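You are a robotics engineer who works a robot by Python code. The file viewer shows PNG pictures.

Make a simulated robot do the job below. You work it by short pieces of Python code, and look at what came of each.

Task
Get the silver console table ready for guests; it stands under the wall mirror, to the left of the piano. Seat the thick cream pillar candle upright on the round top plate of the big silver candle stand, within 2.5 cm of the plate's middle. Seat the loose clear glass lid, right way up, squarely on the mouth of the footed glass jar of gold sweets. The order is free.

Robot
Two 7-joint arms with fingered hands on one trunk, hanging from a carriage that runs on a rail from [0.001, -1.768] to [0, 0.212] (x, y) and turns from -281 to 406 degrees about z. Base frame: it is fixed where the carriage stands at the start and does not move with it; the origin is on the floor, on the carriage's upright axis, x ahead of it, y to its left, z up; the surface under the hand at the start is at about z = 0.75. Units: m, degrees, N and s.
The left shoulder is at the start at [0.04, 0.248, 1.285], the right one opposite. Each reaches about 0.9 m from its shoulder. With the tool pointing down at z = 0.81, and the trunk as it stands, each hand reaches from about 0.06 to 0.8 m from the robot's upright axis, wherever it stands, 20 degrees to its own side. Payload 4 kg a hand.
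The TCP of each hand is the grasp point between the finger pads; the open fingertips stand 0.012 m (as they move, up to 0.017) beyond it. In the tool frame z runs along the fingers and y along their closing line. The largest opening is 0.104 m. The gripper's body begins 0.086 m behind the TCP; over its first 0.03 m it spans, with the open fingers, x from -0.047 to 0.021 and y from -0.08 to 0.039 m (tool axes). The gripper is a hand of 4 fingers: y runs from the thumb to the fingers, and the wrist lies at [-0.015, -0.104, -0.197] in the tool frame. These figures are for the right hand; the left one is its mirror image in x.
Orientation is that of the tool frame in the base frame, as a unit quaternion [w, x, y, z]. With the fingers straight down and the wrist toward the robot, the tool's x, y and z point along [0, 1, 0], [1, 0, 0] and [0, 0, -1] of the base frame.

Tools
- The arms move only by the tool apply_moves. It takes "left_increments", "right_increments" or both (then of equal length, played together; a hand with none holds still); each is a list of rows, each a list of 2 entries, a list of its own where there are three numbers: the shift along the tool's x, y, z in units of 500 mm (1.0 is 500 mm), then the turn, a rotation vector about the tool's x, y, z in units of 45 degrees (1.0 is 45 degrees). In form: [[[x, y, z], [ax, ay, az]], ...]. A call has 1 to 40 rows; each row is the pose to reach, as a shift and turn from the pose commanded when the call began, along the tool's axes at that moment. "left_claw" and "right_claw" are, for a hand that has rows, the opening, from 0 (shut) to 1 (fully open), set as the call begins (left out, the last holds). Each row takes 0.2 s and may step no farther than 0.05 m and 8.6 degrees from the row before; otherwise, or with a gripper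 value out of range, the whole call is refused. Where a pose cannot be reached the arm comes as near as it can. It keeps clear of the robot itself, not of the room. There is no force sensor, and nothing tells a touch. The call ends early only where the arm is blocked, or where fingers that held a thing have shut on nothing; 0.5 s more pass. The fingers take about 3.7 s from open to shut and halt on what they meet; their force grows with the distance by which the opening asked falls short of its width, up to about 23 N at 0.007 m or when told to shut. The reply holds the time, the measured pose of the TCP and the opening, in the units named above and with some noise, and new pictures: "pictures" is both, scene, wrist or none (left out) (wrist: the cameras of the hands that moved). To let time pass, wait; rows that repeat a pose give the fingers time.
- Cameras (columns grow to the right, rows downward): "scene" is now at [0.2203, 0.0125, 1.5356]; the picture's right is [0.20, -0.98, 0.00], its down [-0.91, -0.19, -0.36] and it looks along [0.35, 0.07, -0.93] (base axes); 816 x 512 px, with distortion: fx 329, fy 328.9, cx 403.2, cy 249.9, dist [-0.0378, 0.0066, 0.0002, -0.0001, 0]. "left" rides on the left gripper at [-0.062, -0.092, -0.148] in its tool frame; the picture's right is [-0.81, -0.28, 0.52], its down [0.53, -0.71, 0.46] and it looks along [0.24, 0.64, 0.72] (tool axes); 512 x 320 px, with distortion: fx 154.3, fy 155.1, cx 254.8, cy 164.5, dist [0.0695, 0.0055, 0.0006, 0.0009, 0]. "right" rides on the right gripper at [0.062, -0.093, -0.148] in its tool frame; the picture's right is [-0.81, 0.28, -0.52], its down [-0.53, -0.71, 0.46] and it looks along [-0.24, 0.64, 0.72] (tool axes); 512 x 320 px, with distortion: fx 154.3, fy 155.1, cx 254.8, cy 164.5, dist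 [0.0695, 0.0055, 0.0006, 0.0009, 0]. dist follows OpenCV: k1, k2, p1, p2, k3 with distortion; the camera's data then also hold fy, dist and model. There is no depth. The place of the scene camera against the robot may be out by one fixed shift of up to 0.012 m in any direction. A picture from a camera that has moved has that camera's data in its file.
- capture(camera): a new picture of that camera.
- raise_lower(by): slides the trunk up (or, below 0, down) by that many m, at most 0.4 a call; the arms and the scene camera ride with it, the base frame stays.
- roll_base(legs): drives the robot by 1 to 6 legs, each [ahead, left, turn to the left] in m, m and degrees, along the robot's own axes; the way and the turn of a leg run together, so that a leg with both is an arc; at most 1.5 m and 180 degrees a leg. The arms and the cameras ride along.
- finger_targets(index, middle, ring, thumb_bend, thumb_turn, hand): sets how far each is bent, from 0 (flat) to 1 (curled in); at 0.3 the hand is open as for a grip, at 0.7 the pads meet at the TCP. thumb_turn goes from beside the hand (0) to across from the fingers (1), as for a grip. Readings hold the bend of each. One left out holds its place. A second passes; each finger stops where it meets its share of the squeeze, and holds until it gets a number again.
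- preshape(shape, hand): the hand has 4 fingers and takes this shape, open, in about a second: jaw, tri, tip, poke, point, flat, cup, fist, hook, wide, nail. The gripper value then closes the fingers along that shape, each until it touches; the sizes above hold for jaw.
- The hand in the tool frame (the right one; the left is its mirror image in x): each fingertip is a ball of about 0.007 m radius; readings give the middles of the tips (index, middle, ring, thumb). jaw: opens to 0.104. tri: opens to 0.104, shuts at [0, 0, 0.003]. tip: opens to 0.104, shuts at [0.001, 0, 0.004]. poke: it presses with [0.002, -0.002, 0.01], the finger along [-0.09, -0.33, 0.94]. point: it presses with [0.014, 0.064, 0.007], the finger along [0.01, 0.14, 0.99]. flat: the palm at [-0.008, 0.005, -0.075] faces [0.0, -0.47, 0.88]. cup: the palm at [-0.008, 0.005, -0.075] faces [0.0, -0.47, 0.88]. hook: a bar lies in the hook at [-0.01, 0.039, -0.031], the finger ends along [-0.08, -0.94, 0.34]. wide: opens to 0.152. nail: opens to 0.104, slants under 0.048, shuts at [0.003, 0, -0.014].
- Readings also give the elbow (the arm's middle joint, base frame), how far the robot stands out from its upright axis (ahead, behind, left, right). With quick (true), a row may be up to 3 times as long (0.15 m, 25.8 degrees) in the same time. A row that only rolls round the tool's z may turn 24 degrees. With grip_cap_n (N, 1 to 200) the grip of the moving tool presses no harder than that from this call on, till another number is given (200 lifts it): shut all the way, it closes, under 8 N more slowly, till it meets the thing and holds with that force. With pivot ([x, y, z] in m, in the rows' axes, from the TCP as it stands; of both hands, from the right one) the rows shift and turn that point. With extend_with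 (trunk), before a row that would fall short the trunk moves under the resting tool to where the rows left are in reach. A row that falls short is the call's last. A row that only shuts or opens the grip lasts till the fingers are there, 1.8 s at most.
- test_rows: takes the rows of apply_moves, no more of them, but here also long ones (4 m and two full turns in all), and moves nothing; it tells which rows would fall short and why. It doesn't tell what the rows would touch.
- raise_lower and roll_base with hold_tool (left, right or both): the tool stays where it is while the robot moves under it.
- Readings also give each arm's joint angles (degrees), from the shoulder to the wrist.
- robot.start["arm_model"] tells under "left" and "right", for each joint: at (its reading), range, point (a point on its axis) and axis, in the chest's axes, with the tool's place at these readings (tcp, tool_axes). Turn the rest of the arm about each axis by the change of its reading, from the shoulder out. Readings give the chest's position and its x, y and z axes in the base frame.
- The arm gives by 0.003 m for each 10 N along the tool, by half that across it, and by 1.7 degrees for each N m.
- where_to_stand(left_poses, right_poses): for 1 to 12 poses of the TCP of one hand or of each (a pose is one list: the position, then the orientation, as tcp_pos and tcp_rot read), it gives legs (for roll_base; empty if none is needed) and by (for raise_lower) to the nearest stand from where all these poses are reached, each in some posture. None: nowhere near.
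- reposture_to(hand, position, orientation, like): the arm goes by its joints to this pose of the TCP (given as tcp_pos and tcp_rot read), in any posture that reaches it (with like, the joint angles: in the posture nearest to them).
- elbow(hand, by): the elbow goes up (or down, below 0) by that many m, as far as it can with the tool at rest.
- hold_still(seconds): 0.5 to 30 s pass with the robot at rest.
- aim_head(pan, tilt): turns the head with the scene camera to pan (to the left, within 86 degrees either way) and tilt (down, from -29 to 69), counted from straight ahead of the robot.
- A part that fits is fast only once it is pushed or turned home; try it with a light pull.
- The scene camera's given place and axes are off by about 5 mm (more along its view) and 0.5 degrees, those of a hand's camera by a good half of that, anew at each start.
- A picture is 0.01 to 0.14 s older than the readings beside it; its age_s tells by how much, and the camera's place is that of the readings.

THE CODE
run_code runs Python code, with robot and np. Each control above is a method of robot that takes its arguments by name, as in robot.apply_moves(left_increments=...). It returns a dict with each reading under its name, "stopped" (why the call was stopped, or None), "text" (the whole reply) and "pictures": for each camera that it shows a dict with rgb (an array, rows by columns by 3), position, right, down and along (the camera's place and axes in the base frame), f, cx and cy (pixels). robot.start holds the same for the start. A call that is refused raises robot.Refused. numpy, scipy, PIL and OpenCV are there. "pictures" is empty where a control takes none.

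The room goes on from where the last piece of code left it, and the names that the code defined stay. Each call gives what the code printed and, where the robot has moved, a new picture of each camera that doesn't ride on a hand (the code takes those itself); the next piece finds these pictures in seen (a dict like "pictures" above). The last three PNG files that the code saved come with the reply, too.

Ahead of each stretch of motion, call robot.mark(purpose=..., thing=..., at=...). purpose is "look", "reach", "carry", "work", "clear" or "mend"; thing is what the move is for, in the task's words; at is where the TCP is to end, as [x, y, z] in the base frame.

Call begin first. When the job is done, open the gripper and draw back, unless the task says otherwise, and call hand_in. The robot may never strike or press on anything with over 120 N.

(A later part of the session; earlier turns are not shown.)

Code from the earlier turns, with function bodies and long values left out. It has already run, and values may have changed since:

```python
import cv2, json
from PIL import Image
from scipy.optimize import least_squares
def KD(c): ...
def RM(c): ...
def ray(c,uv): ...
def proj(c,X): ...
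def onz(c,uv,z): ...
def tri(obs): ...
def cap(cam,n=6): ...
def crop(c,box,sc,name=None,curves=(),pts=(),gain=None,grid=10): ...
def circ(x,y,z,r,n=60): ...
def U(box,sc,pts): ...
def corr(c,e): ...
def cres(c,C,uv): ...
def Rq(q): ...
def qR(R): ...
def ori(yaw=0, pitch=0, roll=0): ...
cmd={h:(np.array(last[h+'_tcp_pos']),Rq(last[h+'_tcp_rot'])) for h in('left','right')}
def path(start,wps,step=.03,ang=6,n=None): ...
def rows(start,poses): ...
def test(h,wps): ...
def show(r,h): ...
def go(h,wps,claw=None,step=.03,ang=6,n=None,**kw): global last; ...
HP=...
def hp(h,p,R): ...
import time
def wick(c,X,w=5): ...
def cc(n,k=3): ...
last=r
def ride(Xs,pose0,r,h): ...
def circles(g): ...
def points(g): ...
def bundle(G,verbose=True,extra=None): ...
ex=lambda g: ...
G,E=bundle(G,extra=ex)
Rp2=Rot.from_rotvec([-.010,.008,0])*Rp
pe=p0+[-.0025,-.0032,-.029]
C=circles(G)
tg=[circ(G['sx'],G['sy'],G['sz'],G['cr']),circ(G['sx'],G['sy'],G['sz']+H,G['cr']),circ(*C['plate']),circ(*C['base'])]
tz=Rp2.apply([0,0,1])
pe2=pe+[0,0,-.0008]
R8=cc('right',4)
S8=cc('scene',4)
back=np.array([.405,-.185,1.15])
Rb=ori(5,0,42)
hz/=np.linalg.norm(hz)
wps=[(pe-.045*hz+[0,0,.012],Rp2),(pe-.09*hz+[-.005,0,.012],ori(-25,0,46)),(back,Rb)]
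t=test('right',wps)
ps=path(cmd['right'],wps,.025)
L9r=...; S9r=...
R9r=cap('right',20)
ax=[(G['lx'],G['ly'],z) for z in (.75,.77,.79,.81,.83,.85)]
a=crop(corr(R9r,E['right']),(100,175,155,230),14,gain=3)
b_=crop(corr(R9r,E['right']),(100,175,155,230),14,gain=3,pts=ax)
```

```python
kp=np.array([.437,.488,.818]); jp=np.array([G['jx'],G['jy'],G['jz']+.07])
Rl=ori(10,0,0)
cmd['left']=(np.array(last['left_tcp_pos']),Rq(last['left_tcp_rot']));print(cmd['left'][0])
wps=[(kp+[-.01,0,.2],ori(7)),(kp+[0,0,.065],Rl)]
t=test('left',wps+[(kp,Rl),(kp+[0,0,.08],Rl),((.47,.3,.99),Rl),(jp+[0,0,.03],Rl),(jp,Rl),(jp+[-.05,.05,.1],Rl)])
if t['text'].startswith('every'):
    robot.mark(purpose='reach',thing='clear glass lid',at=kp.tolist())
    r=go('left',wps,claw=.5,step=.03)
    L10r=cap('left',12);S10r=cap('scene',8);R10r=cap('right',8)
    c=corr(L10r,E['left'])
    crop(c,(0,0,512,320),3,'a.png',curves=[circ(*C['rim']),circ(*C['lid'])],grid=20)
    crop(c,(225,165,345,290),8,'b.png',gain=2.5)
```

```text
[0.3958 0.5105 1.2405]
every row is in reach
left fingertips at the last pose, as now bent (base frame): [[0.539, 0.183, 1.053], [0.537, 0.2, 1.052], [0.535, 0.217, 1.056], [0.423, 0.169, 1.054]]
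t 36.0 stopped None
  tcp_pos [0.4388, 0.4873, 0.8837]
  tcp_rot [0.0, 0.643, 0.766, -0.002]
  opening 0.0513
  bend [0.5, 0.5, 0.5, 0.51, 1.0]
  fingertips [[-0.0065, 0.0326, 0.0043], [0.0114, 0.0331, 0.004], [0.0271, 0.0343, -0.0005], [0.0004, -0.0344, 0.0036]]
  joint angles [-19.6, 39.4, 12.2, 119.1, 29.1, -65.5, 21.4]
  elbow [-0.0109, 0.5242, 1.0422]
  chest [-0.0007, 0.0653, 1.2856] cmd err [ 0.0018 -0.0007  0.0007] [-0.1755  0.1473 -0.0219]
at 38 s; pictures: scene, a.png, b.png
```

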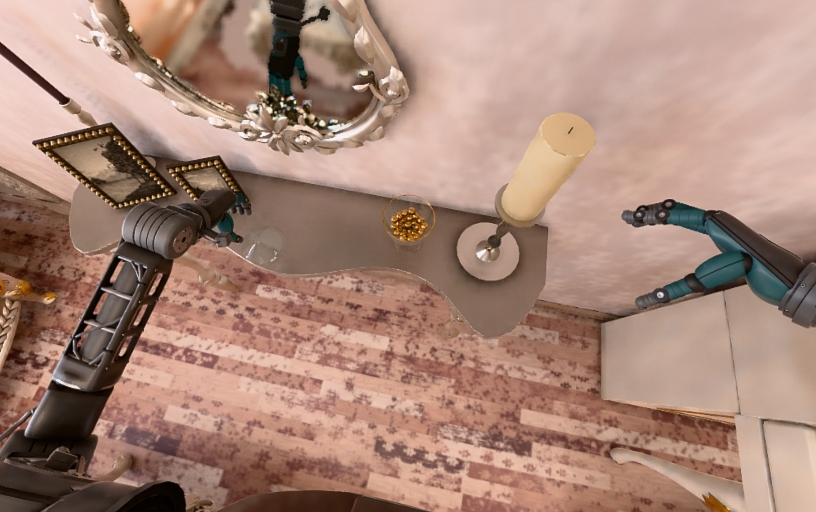

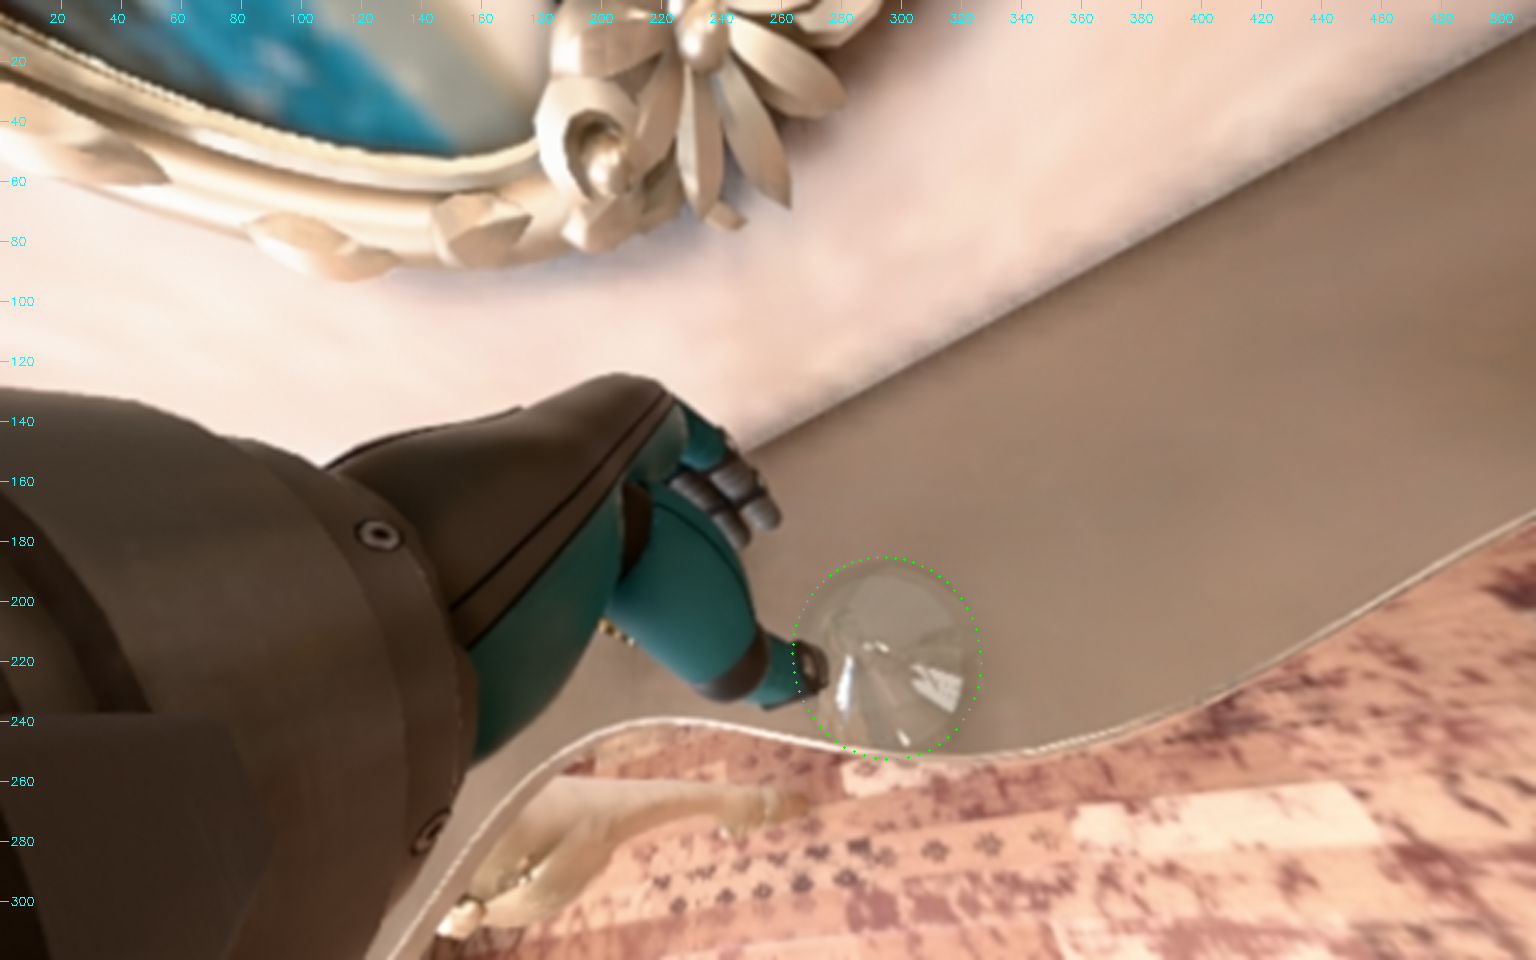

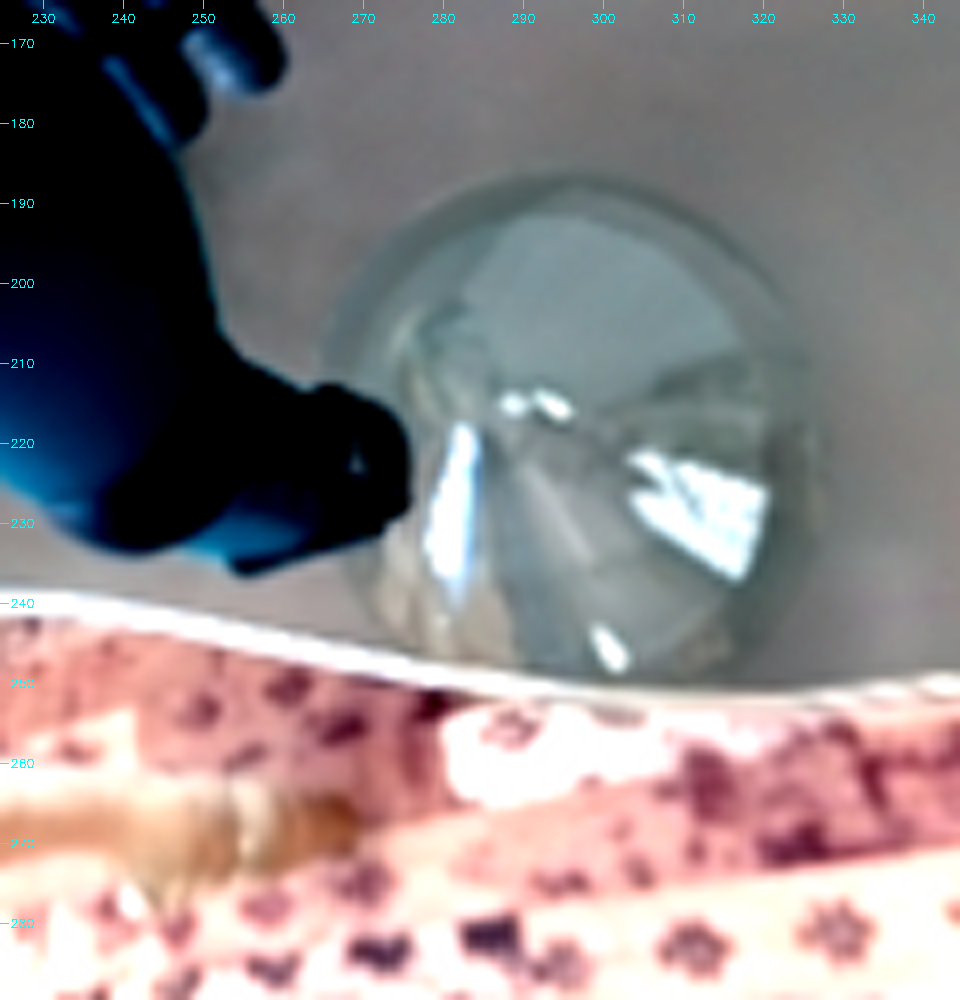

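```python
def capf(cam,n):
    ps=[robot.capture(camera=cam)['pictures'][cam] for _ in range(n)]
    c=dict(ps[-1]); c['rgb']=np.mean([p['rgb'].astype(np.float32) for p in ps],0)
    for k in ['position','right','down','along']: c[k]=np.mean([p[k] for p in ps],0)
    return c
def sharp(c,s=1.2,a=1.5):
    c=dict(c);im=c['rgb'].astype(np.float32);c['rgb']=im+a*(im-cv2.GaussianBlur(im,(0,0),s));return c
L10r=capf('left',30);S10r=capf('scene',25);R10r=capf('right',25)
c=corr(L10r,E['left'])
crop(sharp(c),(258,180,334,258),13,'a.png',gain=3.5)
ax=[(G['lx'],G['ly'],z) for z in (.79,.80,.81,.82,.83,.84)]
a=crop(sharp(c),(266,194,298,226),24,gain=5,grid=5);b_=crop(sharp(c),(266,194,298,226),24,gain=5,pts=ax,grid=5)
Image.fromarray(np.hstack([a,b_])).save('b.png')
a=crop(sharp(corr(S10r,E['scene']),1,1),(241,225,271,255),25,gain=5,pts=ax,grid=5);b_=crop(sharp(corr(R10r,E['right']),1,1),(107,186,137,216),25,gain=5,pts=ax,grid=5)
Image.fromarray(np.hstack([a,b_])).save('c.png')
```

```text
at 44 s; pictures: a.png, b.png, c.png
```

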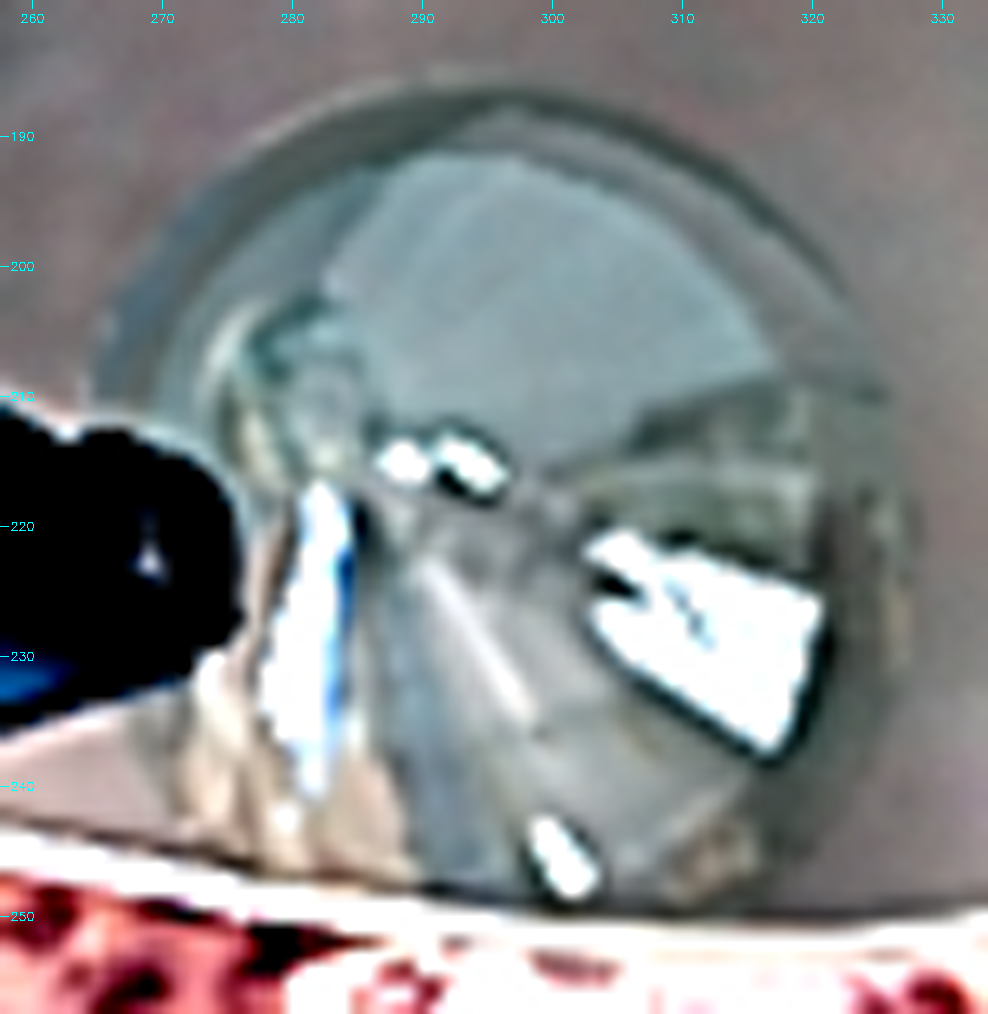

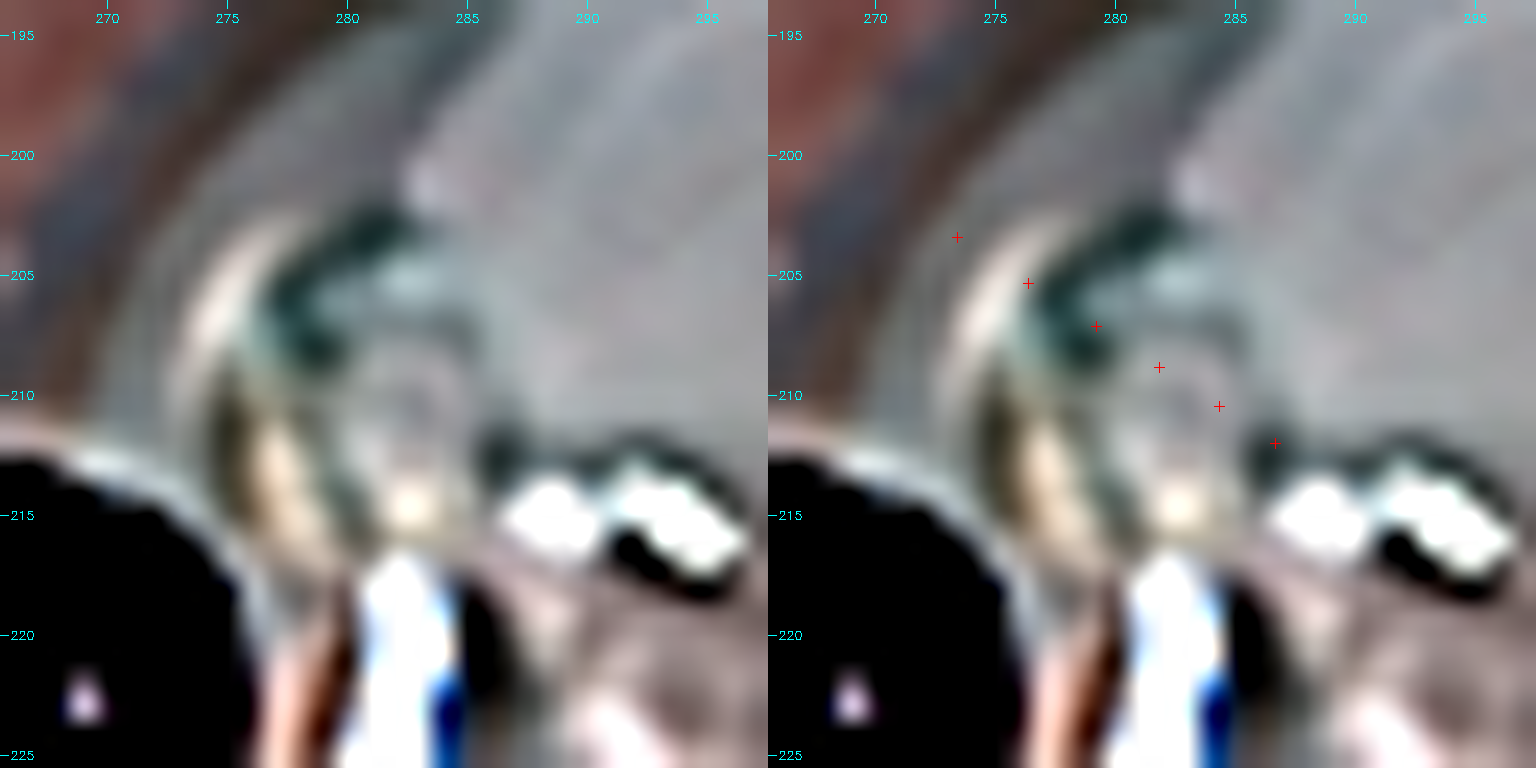

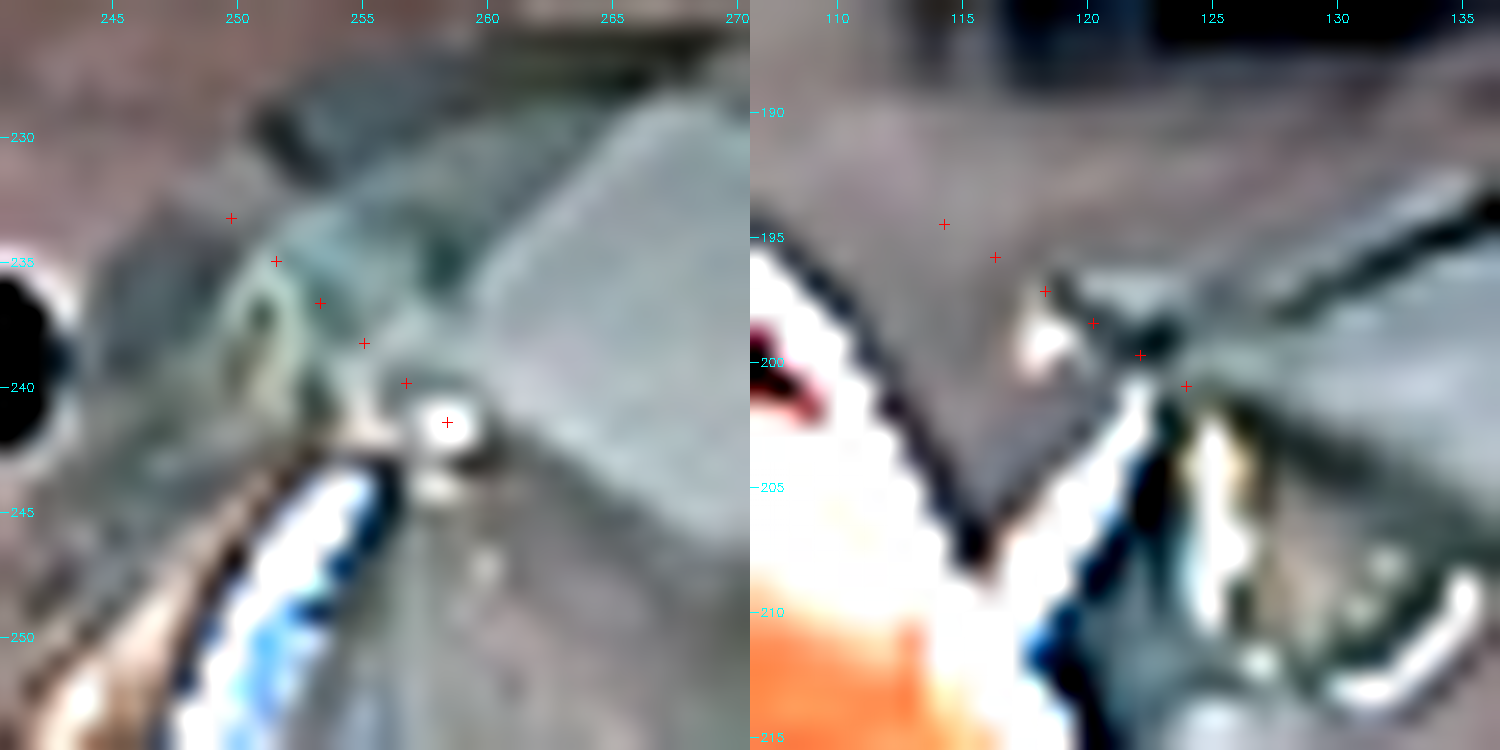

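```python
cl,cs_,cr_=corr(L10r,E['left']),corr(S10r,E['scene']+E['S2']),corr(R10r,E['right'])
print('knob',tri([(cl,(280.3,209.5)),(cs_,(254,237.5)),(cr_,(120.6,198.6))]))
print('tip',tri([(cl,(276.5,207.3)),(cs_,(251.7,234.8)),(cr_,(118.3,196.6))]))
b=(258,180);sc=13
outL=U(b,sc,[(88,385),(125,275),(220,165),(340,102),(480,84),(610,105),(740,180),(850,305),(905,450),(915,580),(885,730),(810,840),(720,900),(135,740),(185,815)])
inL=U(b,sc,[(160,385),(200,280),(290,195),(400,155),(520,155),(640,205),(740,305),(800,430),(822,600),(790,740),(700,830),(620,870)])
outS=U((230,212),14,[(156,520),(170,400),(235,300),(330,230),(450,195),(580,192),(690,240),(765,330),(788,430),(755,550),(680,650),(570,720),(450,742)])
outL9=U((298,195),14,[(172,400),(205,290),(290,210),(400,180),(510,205),(610,290),(668,420),(665,540),(625,610),(250,575),(195,490)])
cl9=corr(L9r,E['left']+E['L2'])
for z in(.749,.753,.757,.761,.765,.77):
    out=[]
    for c,uv in((cl,outL),(cl9,outL9),(cs_,outS),(cl,inL)):
        o=least_squares(lambda p:cres(c,np.array([p[0],p[1],z,p[2]]),uv),[.437,.487,.055]); out.append(np.r_[o.x,np.sqrt(np.mean(o.fun**2))])
    print(z,*out)
for z in(.80,.805,.81,.815,.82): print(z,onz(cl,(280.3,209.5),z),onz(cs_,(254,237.5),z),onz(cr_,(120.6,198.6),z))
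```

```text
knob (array([0.4385, 0.4916, 0.8058]), [array([-0.4, -0.1]), array([0.2, 0.5]), array([ 0. , -0.2])])
tip (array([0.4396, 0.4923, 0.8186]), [array([-0.6, -0.5]), array([0.2, 0.6]), array([ 0. , -0.1])])
0.749 [0.4408 0.4921 0.059  0.4691] [0.4439 0.4907 0.0575 0.3387] [0.444  0.4946 0.0577 0.4746] [0.4387 0.493  0.0492 0.5278]
0.753 [0.4396 0.491  0.0582 0.4691] [0.4431 0.4904 0.0571 0.3387] [0.4428 0.4924 0.0574 0.4746] [0.4375 0.4919 0.0485 0.5278]
0.757 [0.4385 0.4899 0.0573 0.4691] [0.4422 0.4902 0.0567 0.3387] [0.4416 0.4903 0.0571 0.4746] [0.4363 0.4908 0.0478 0.5278]
0.761 [0.4373 0.4888 0.0565 0.4691] [0.4413 0.4899 0.0564 0.3387] [0.4404 0.4882 0.0568 0.4746] [0.4352 0.4896 0.0471 0.5278]
0.765 [0.4361 0.4877 0.0557 0.4691] [0.4404 0.4896 0.056  0.3387] [0.4392 0.4861 0.0565 0.4746] [0.434  0.4885 0.0464 0.5278]
0.77 [0.4346 0.4863 0.0546 0.4691] [0.4393 0.4893 0.0556 0.3387] [0.4377 0.4835 0.0561 0.4746] [0.4326 0.4871 0.0456 0.5278]
0.8 [0.4403 0.493  0.8   ] [0.4414 0.4958 0.8   ] [0.4392 0.4994 0.8   ]
0.805 [0.4385 0.4912 0.805 ] [0.4398 0.493  0.805 ] [0.438 0.492 0.805]
0.81 [0.4367 0.4895 0.81  ] [0.4382 0.4902 0.81  ] [0.4368 0.4845 0.81  ]
0.815 [0.4349 0.4878 0.815 ] [0.4367 0.4873 0.815 ] [0.4356 0.477  0.815 ]
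0.82 [0.4331 0.4861 0.82  ] [0.4351 0.4845 0.82  ] [0.4345 0.4695 0.82  ]
at 44 s; pictures: none, as the robot has not moved
```

```python
print(L10r['position']-Rl.apply([-.062,-.092,-.148]),cmd['left'][0])
kp=np.array([.4372,.4892,.8088])
robot.mark(purpose='reach',thing='clear glass lid',at=kp.tolist())
r=go('left',[(kp+[0,0,.035],Rl),(kp,Rl)],step=.016)
L11r=capf('left',10);S11r=capf('scene',6);R11r=capf('right',6)
lidc=[circ(.4385,.4905,.756,.0573,40),circ(.4385,.4908,.807,.011,12)]
crop(sharp(corr(L11r,E['left'])),(225,155,335,265),9,'a.png',gain=2,curves=lidc)
a=crop(sharp(corr(S11r,E['scene']+E['S2']),1,.7),(225,205,295,275),11,gain=2,curves=lidc);b_=crop(sharp(corr(R11r,E['right']),1,.7),(90,160,160,230),11,gain=2,curves=lidc)
Image.fromarray(np.hstack([a,b_])).save('c.png')
```

```text
[0.4376 0.489  0.8853] [0.437 0.488 0.883]
t 45.9 stopped None
  tcp_pos [0.4382, 0.4888, 0.8097]
  tcp_rot [0.0, 0.643, 0.766, -0.002]
  opening 0.0513
  bend [0.5, 0.5, 0.5, 0.51, 1.0]
  fingertips [[-0.0065, 0.0326, 0.0043], [0.0114, 0.0331, 0.004], [0.0271, 0.0343, -0.0005], [0.0004, -0.0344, 0.0036]]
  joint angles [-19.5, 35.5, 7.0, 110.0, 24.4, -55.5, 19.4]
  elbow [-0.0208, 0.5038, 1.0288]
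  chest [-0.0008, 0.0654, 1.2856] cmd err [ 0.001  -0.0004  0.0009] [-0.1755  0.1473 -0.0219]
at 47 s; pictures: scene, a.png, c.png
```

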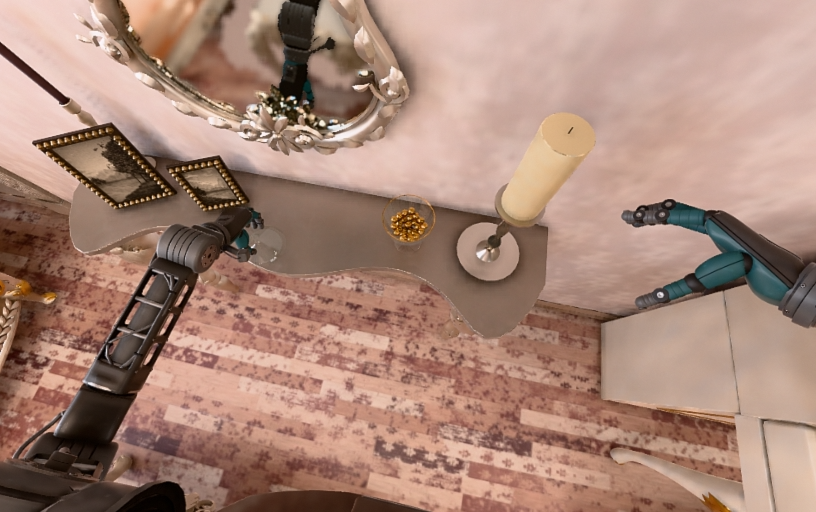

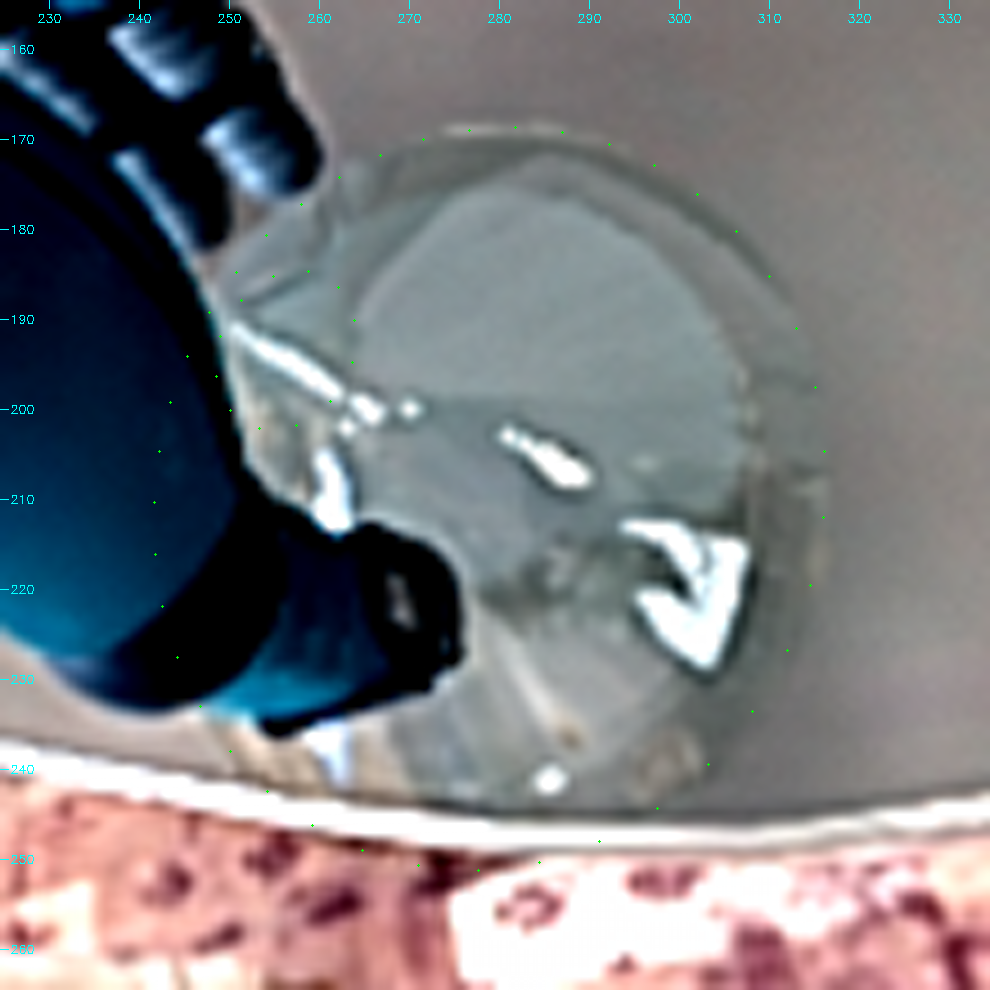

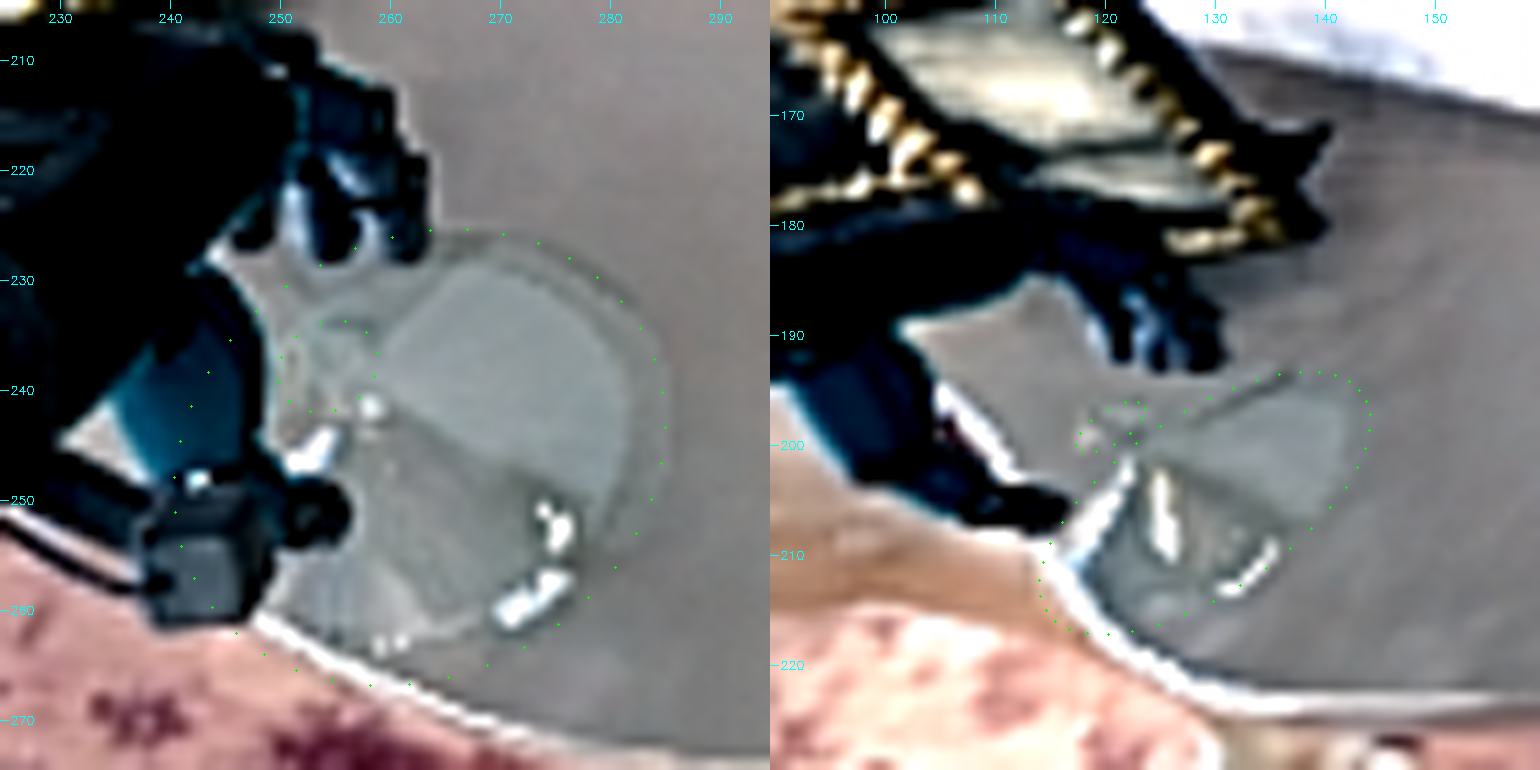

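```python
kp2=kp+[0,-.0003,-.0045]
robot.mark(purpose='reach',thing='clear glass lid',at=kp2.tolist())
ps=path(cmd['left'],[(kp2,Rl)],n=3);ps+= [ps[-1]]*5
r=robot.apply_moves(left_increments=rows(cmd['left'],ps),left_claw=0.0,grip_cap_n=10);cmd['left']=ps[-1];last=r;show(r,'left')
L12r=capf('left',8);S12r=capf('scene',5);R12r=capf('right',5)
crop(sharp(corr(L12r,E['left'])),(225,155,335,265),9,'a.png',gain=1.5,curves=lidc)
a=crop(sharp(corr(S12r,E['scene']+E['S2']),1,.7),(225,205,295,275),11,gain=1.5,curves=lidc);b_=crop(sharp(corr(R12r,E['right']),1,.7),(90,160,160,230),11,gain=1.5,curves=lidc)
Image.fromarray(np.hstack([a,b_])).save('c.png')
```

```text
t 49.2 stopped None
  tcp_pos [0.4384, 0.4893, 0.8046]
  tcp_rot [0.001, 0.643, 0.766, -0.002]
  opening 0.0097
  bend [0.67, 0.66, 0.7, 0.66, 1.0]
  fingertips [[-0.0059, 0.0114, 0.0039], [0.0108, 0.0126, 0.0042], [0.027, 0.0063, 0.0011], [0.0001, -0.0128, 0.0028]]
  joint angles [-19.3, 35.3, 6.7, 109.3, 24.1, -54.9, 19.3]
  elbow [-0.0171, 0.5019, 1.0264]
  chest [-0.0006, 0.0654, 1.2856] cmd err [0.0012 0.0004 0.0003] [-0.2492  0.0595 -0.0219]
at 50 s; pictures: scene, a.png, c.png
```

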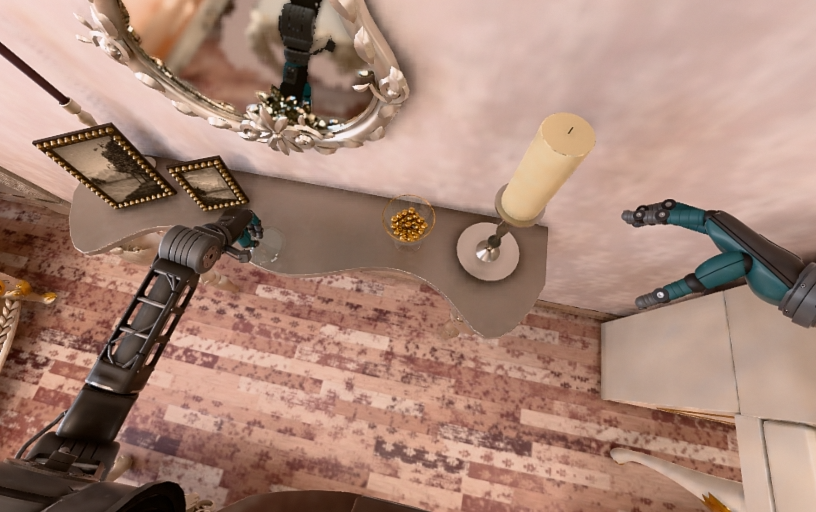

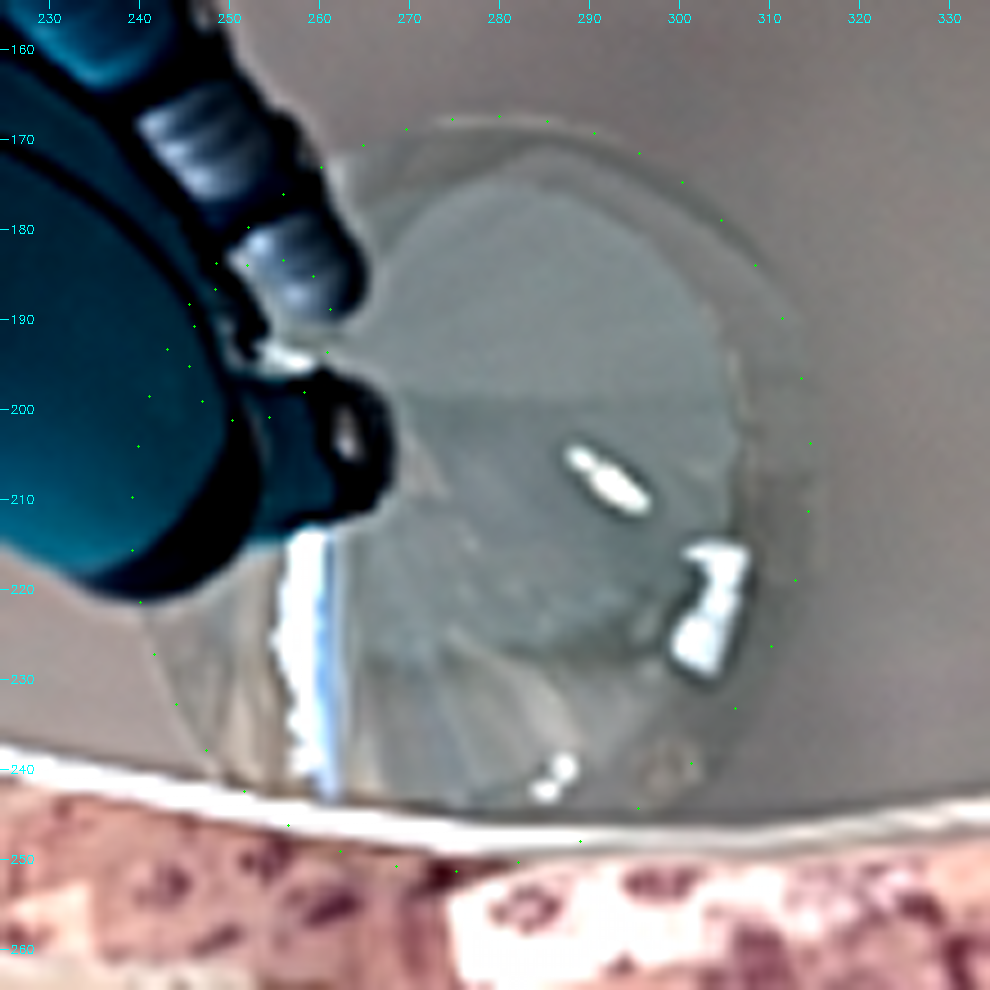

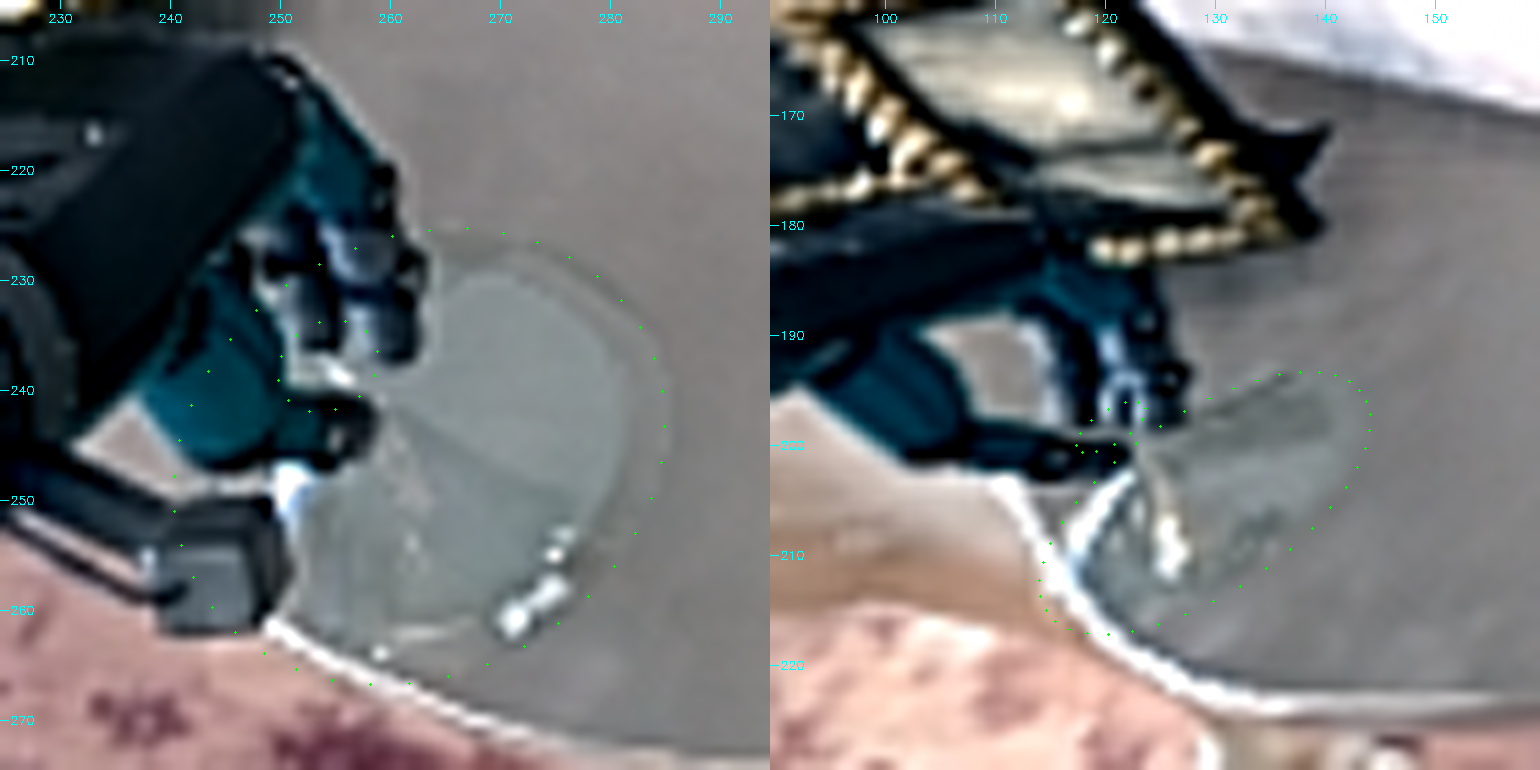

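```python
lid_pose=(np.array(r['left_tcp_pos']),Rq(r['left_tcp_rot']))
jp=np.array([G['jx'],G['jy'],G['jz']+.8046-G['tz']])
robot.mark(purpose='carry',thing='clear glass lid',at=jp.tolist())
r=go('left',[(kp2+[.001,0,.01],Rl),(kp2+[.008,-.005,.03],Rl)],step=.009)
L13r=capf('left',8);S13r=capf('scene',5);R13r=capf('right',5)
lc=[ride(lidc[0],lid_pose,r,'left')]
crop(sharp(corr(L13r,E['left'])),(225,155,335,265),9,'a.png',gain=1.5,curves=lc)
a=crop(sharp(corr(S13r,E['scene']+E['S2']),1,.7),(225,200,295,270),11,gain=1.5,curves=lc);b_=crop(sharp(corr(R13r,E['right']),1,.7),(90,160,160,230),11,gain=1.5,curves=lc)
Image.fromarray(np.hstack([a,b_])).save('c.png')
```

```text
t 51.6 stopped None
  tcp_pos [0.4456, 0.4823, 0.8361]
  tcp_rot [0.001, 0.643, 0.766, -0.002]
  opening 0.0092
  bend [0.7, 0.67, 0.7, 0.66, 1.0]
  fingertips [[-0.0058, 0.0072, 0.0025], [0.011, 0.0111, 0.0045], [0.0268, 0.005, 0.0008], [-0.0013, -0.0114, 0.002]]
  joint angles [-17.9, 36.4, 7.4, 112.8, 25.0, -59.7, 20.5]
  elbow [-0.0095, 0.5101, 1.0271]
  chest [-0.0007, 0.0654, 1.2856] cmd err [ 0.0004 -0.0016  0.0018] [-0.2492  0.0595 -0.0219]
at 53 s; pictures: scene, a.png, c.png
```

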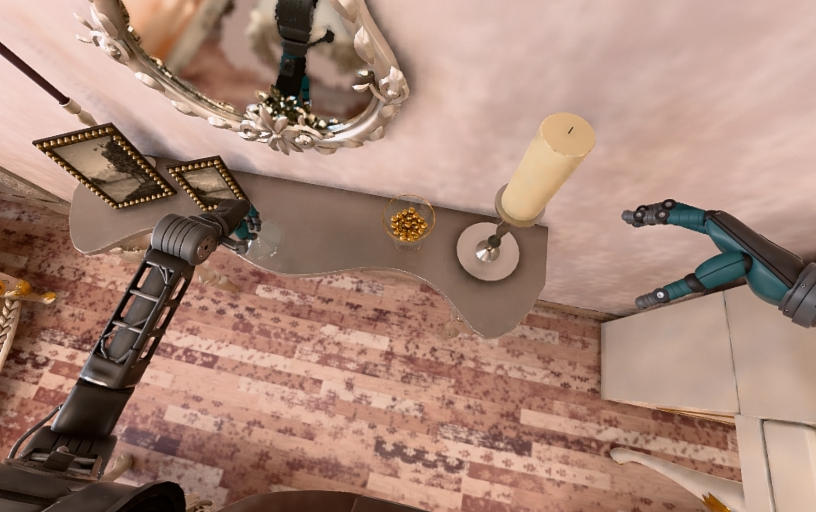

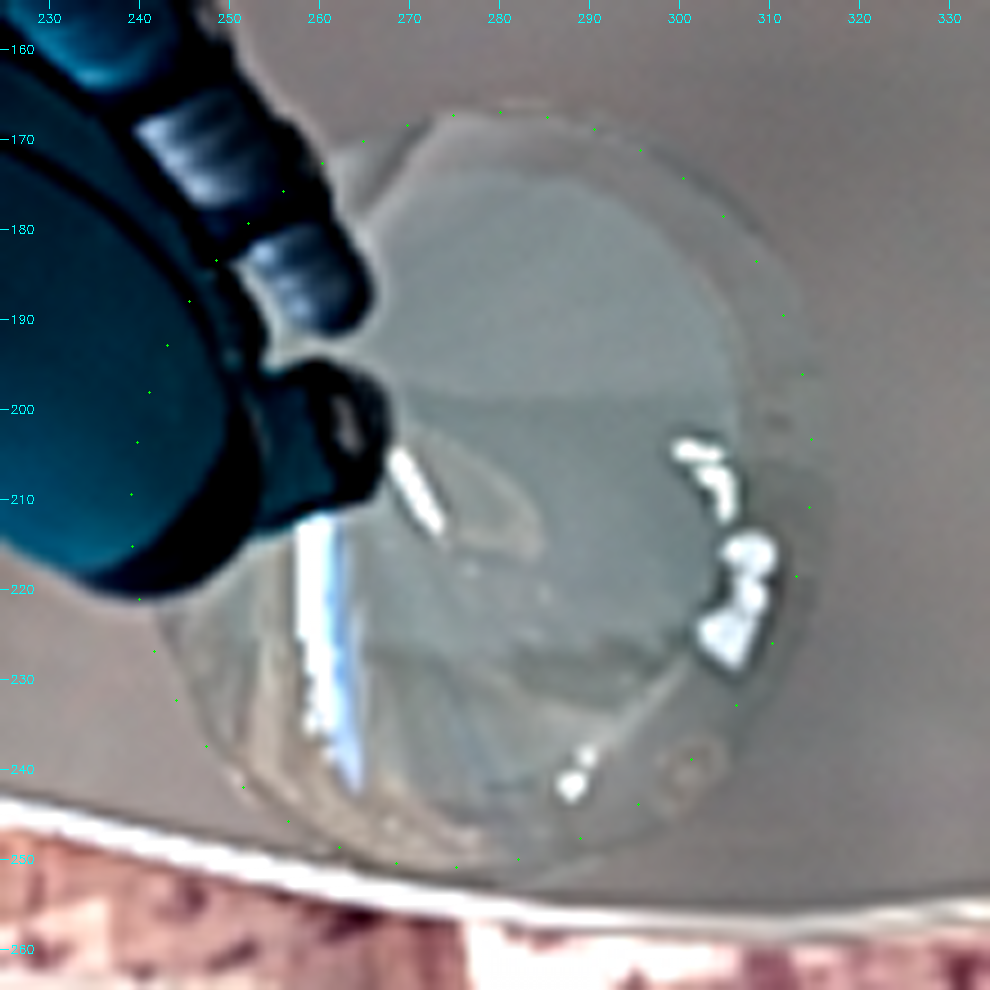

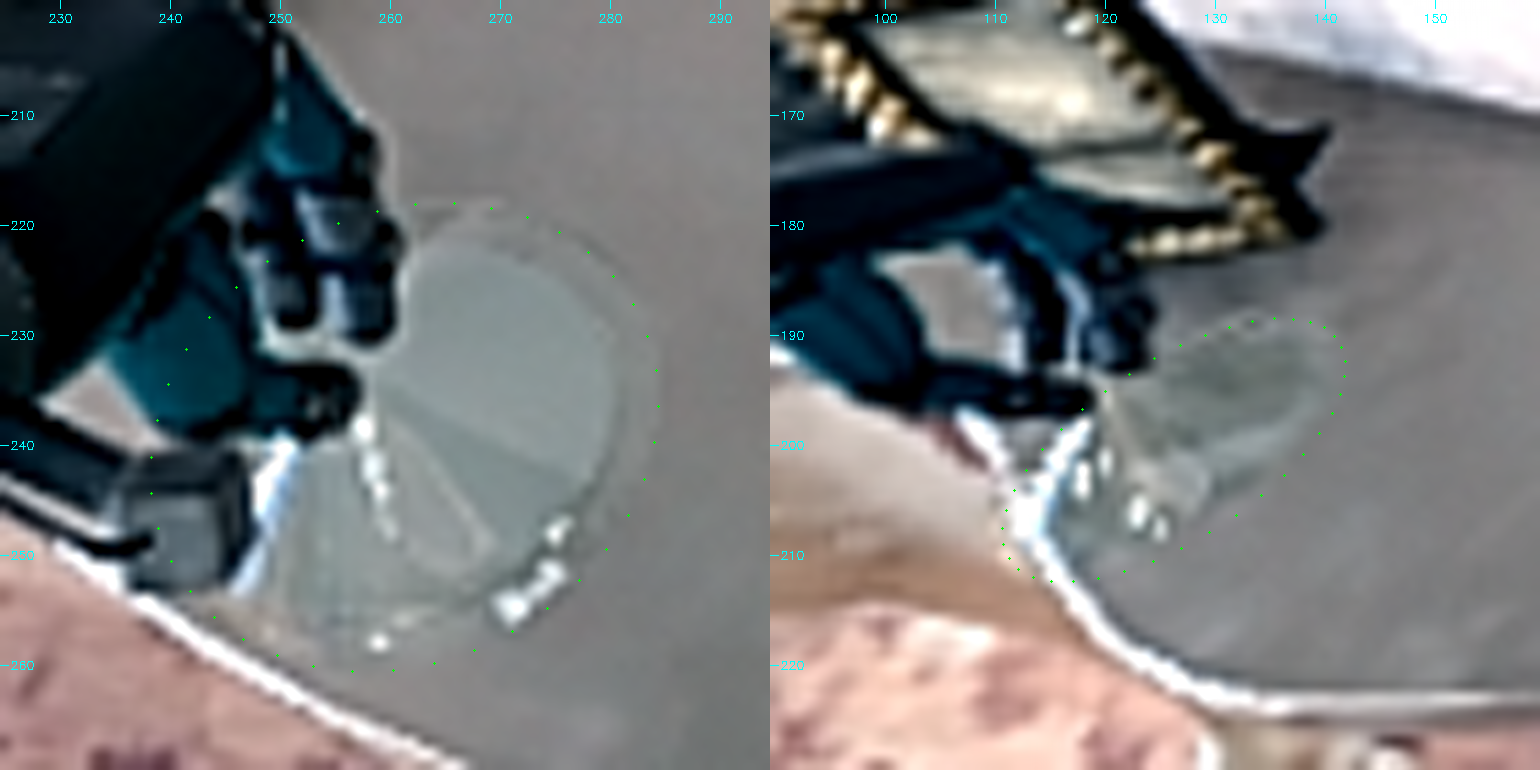

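```python
La=capf('left',10); time.sleep(1.0); Lb=capf('left',10)
box=(230,158,325,260)
ims=[crop(sharp(c),box,5,gain=3) for c in (L13r,La,Lb)]
Image.fromarray(np.hstack(ims)).save('a.png')
def shift(a,b,box):
    x0,y0,x1,y1=box;A=a['rgb'][y0:y1,x0:x1].mean(2).astype(np.float32);B=b['rgb'][y0:y1,x0:x1].mean(2).astype(np.float32)
    return cv2.findTransformECC(A,B,np.eye(2,3,dtype=np.float32),cv2.MOTION_TRANSLATION,(3,100,1e-6),None,1)[1][:,2]
for bx in[(250,214,315,246),(252,176,270,193),(254,194,270,212)]: print(shift(L13r,La,bx),shift(L13r,Lb,bx))
Lab=dict(Lb);Lab['rgb']=(La['rgb']+Lb['rgb'])/2
crop(sharp(Lab),box,10,'b.png',gain=4)
Sab=capf('scene',12);Rab=capf('right',12)
a=crop(sharp(Sab,1,.7),(232,210,292,270),13,gain=4);b_=crop(sharp(Rab,1,.7),(95,170,155,230),13,gain=4)
Image.fromarray(np.hstack([a,b_])).save('c.png')
```

```text
[0.7644 0.2751] [0.1088 0.3231]
[ 0.1727 -0.0234] [-0.0129  0.2056]
[-0.0883 -0.1423] [-0.1982 -0.2524]
at 59 s; pictures: a.png, b.png, c.png
```

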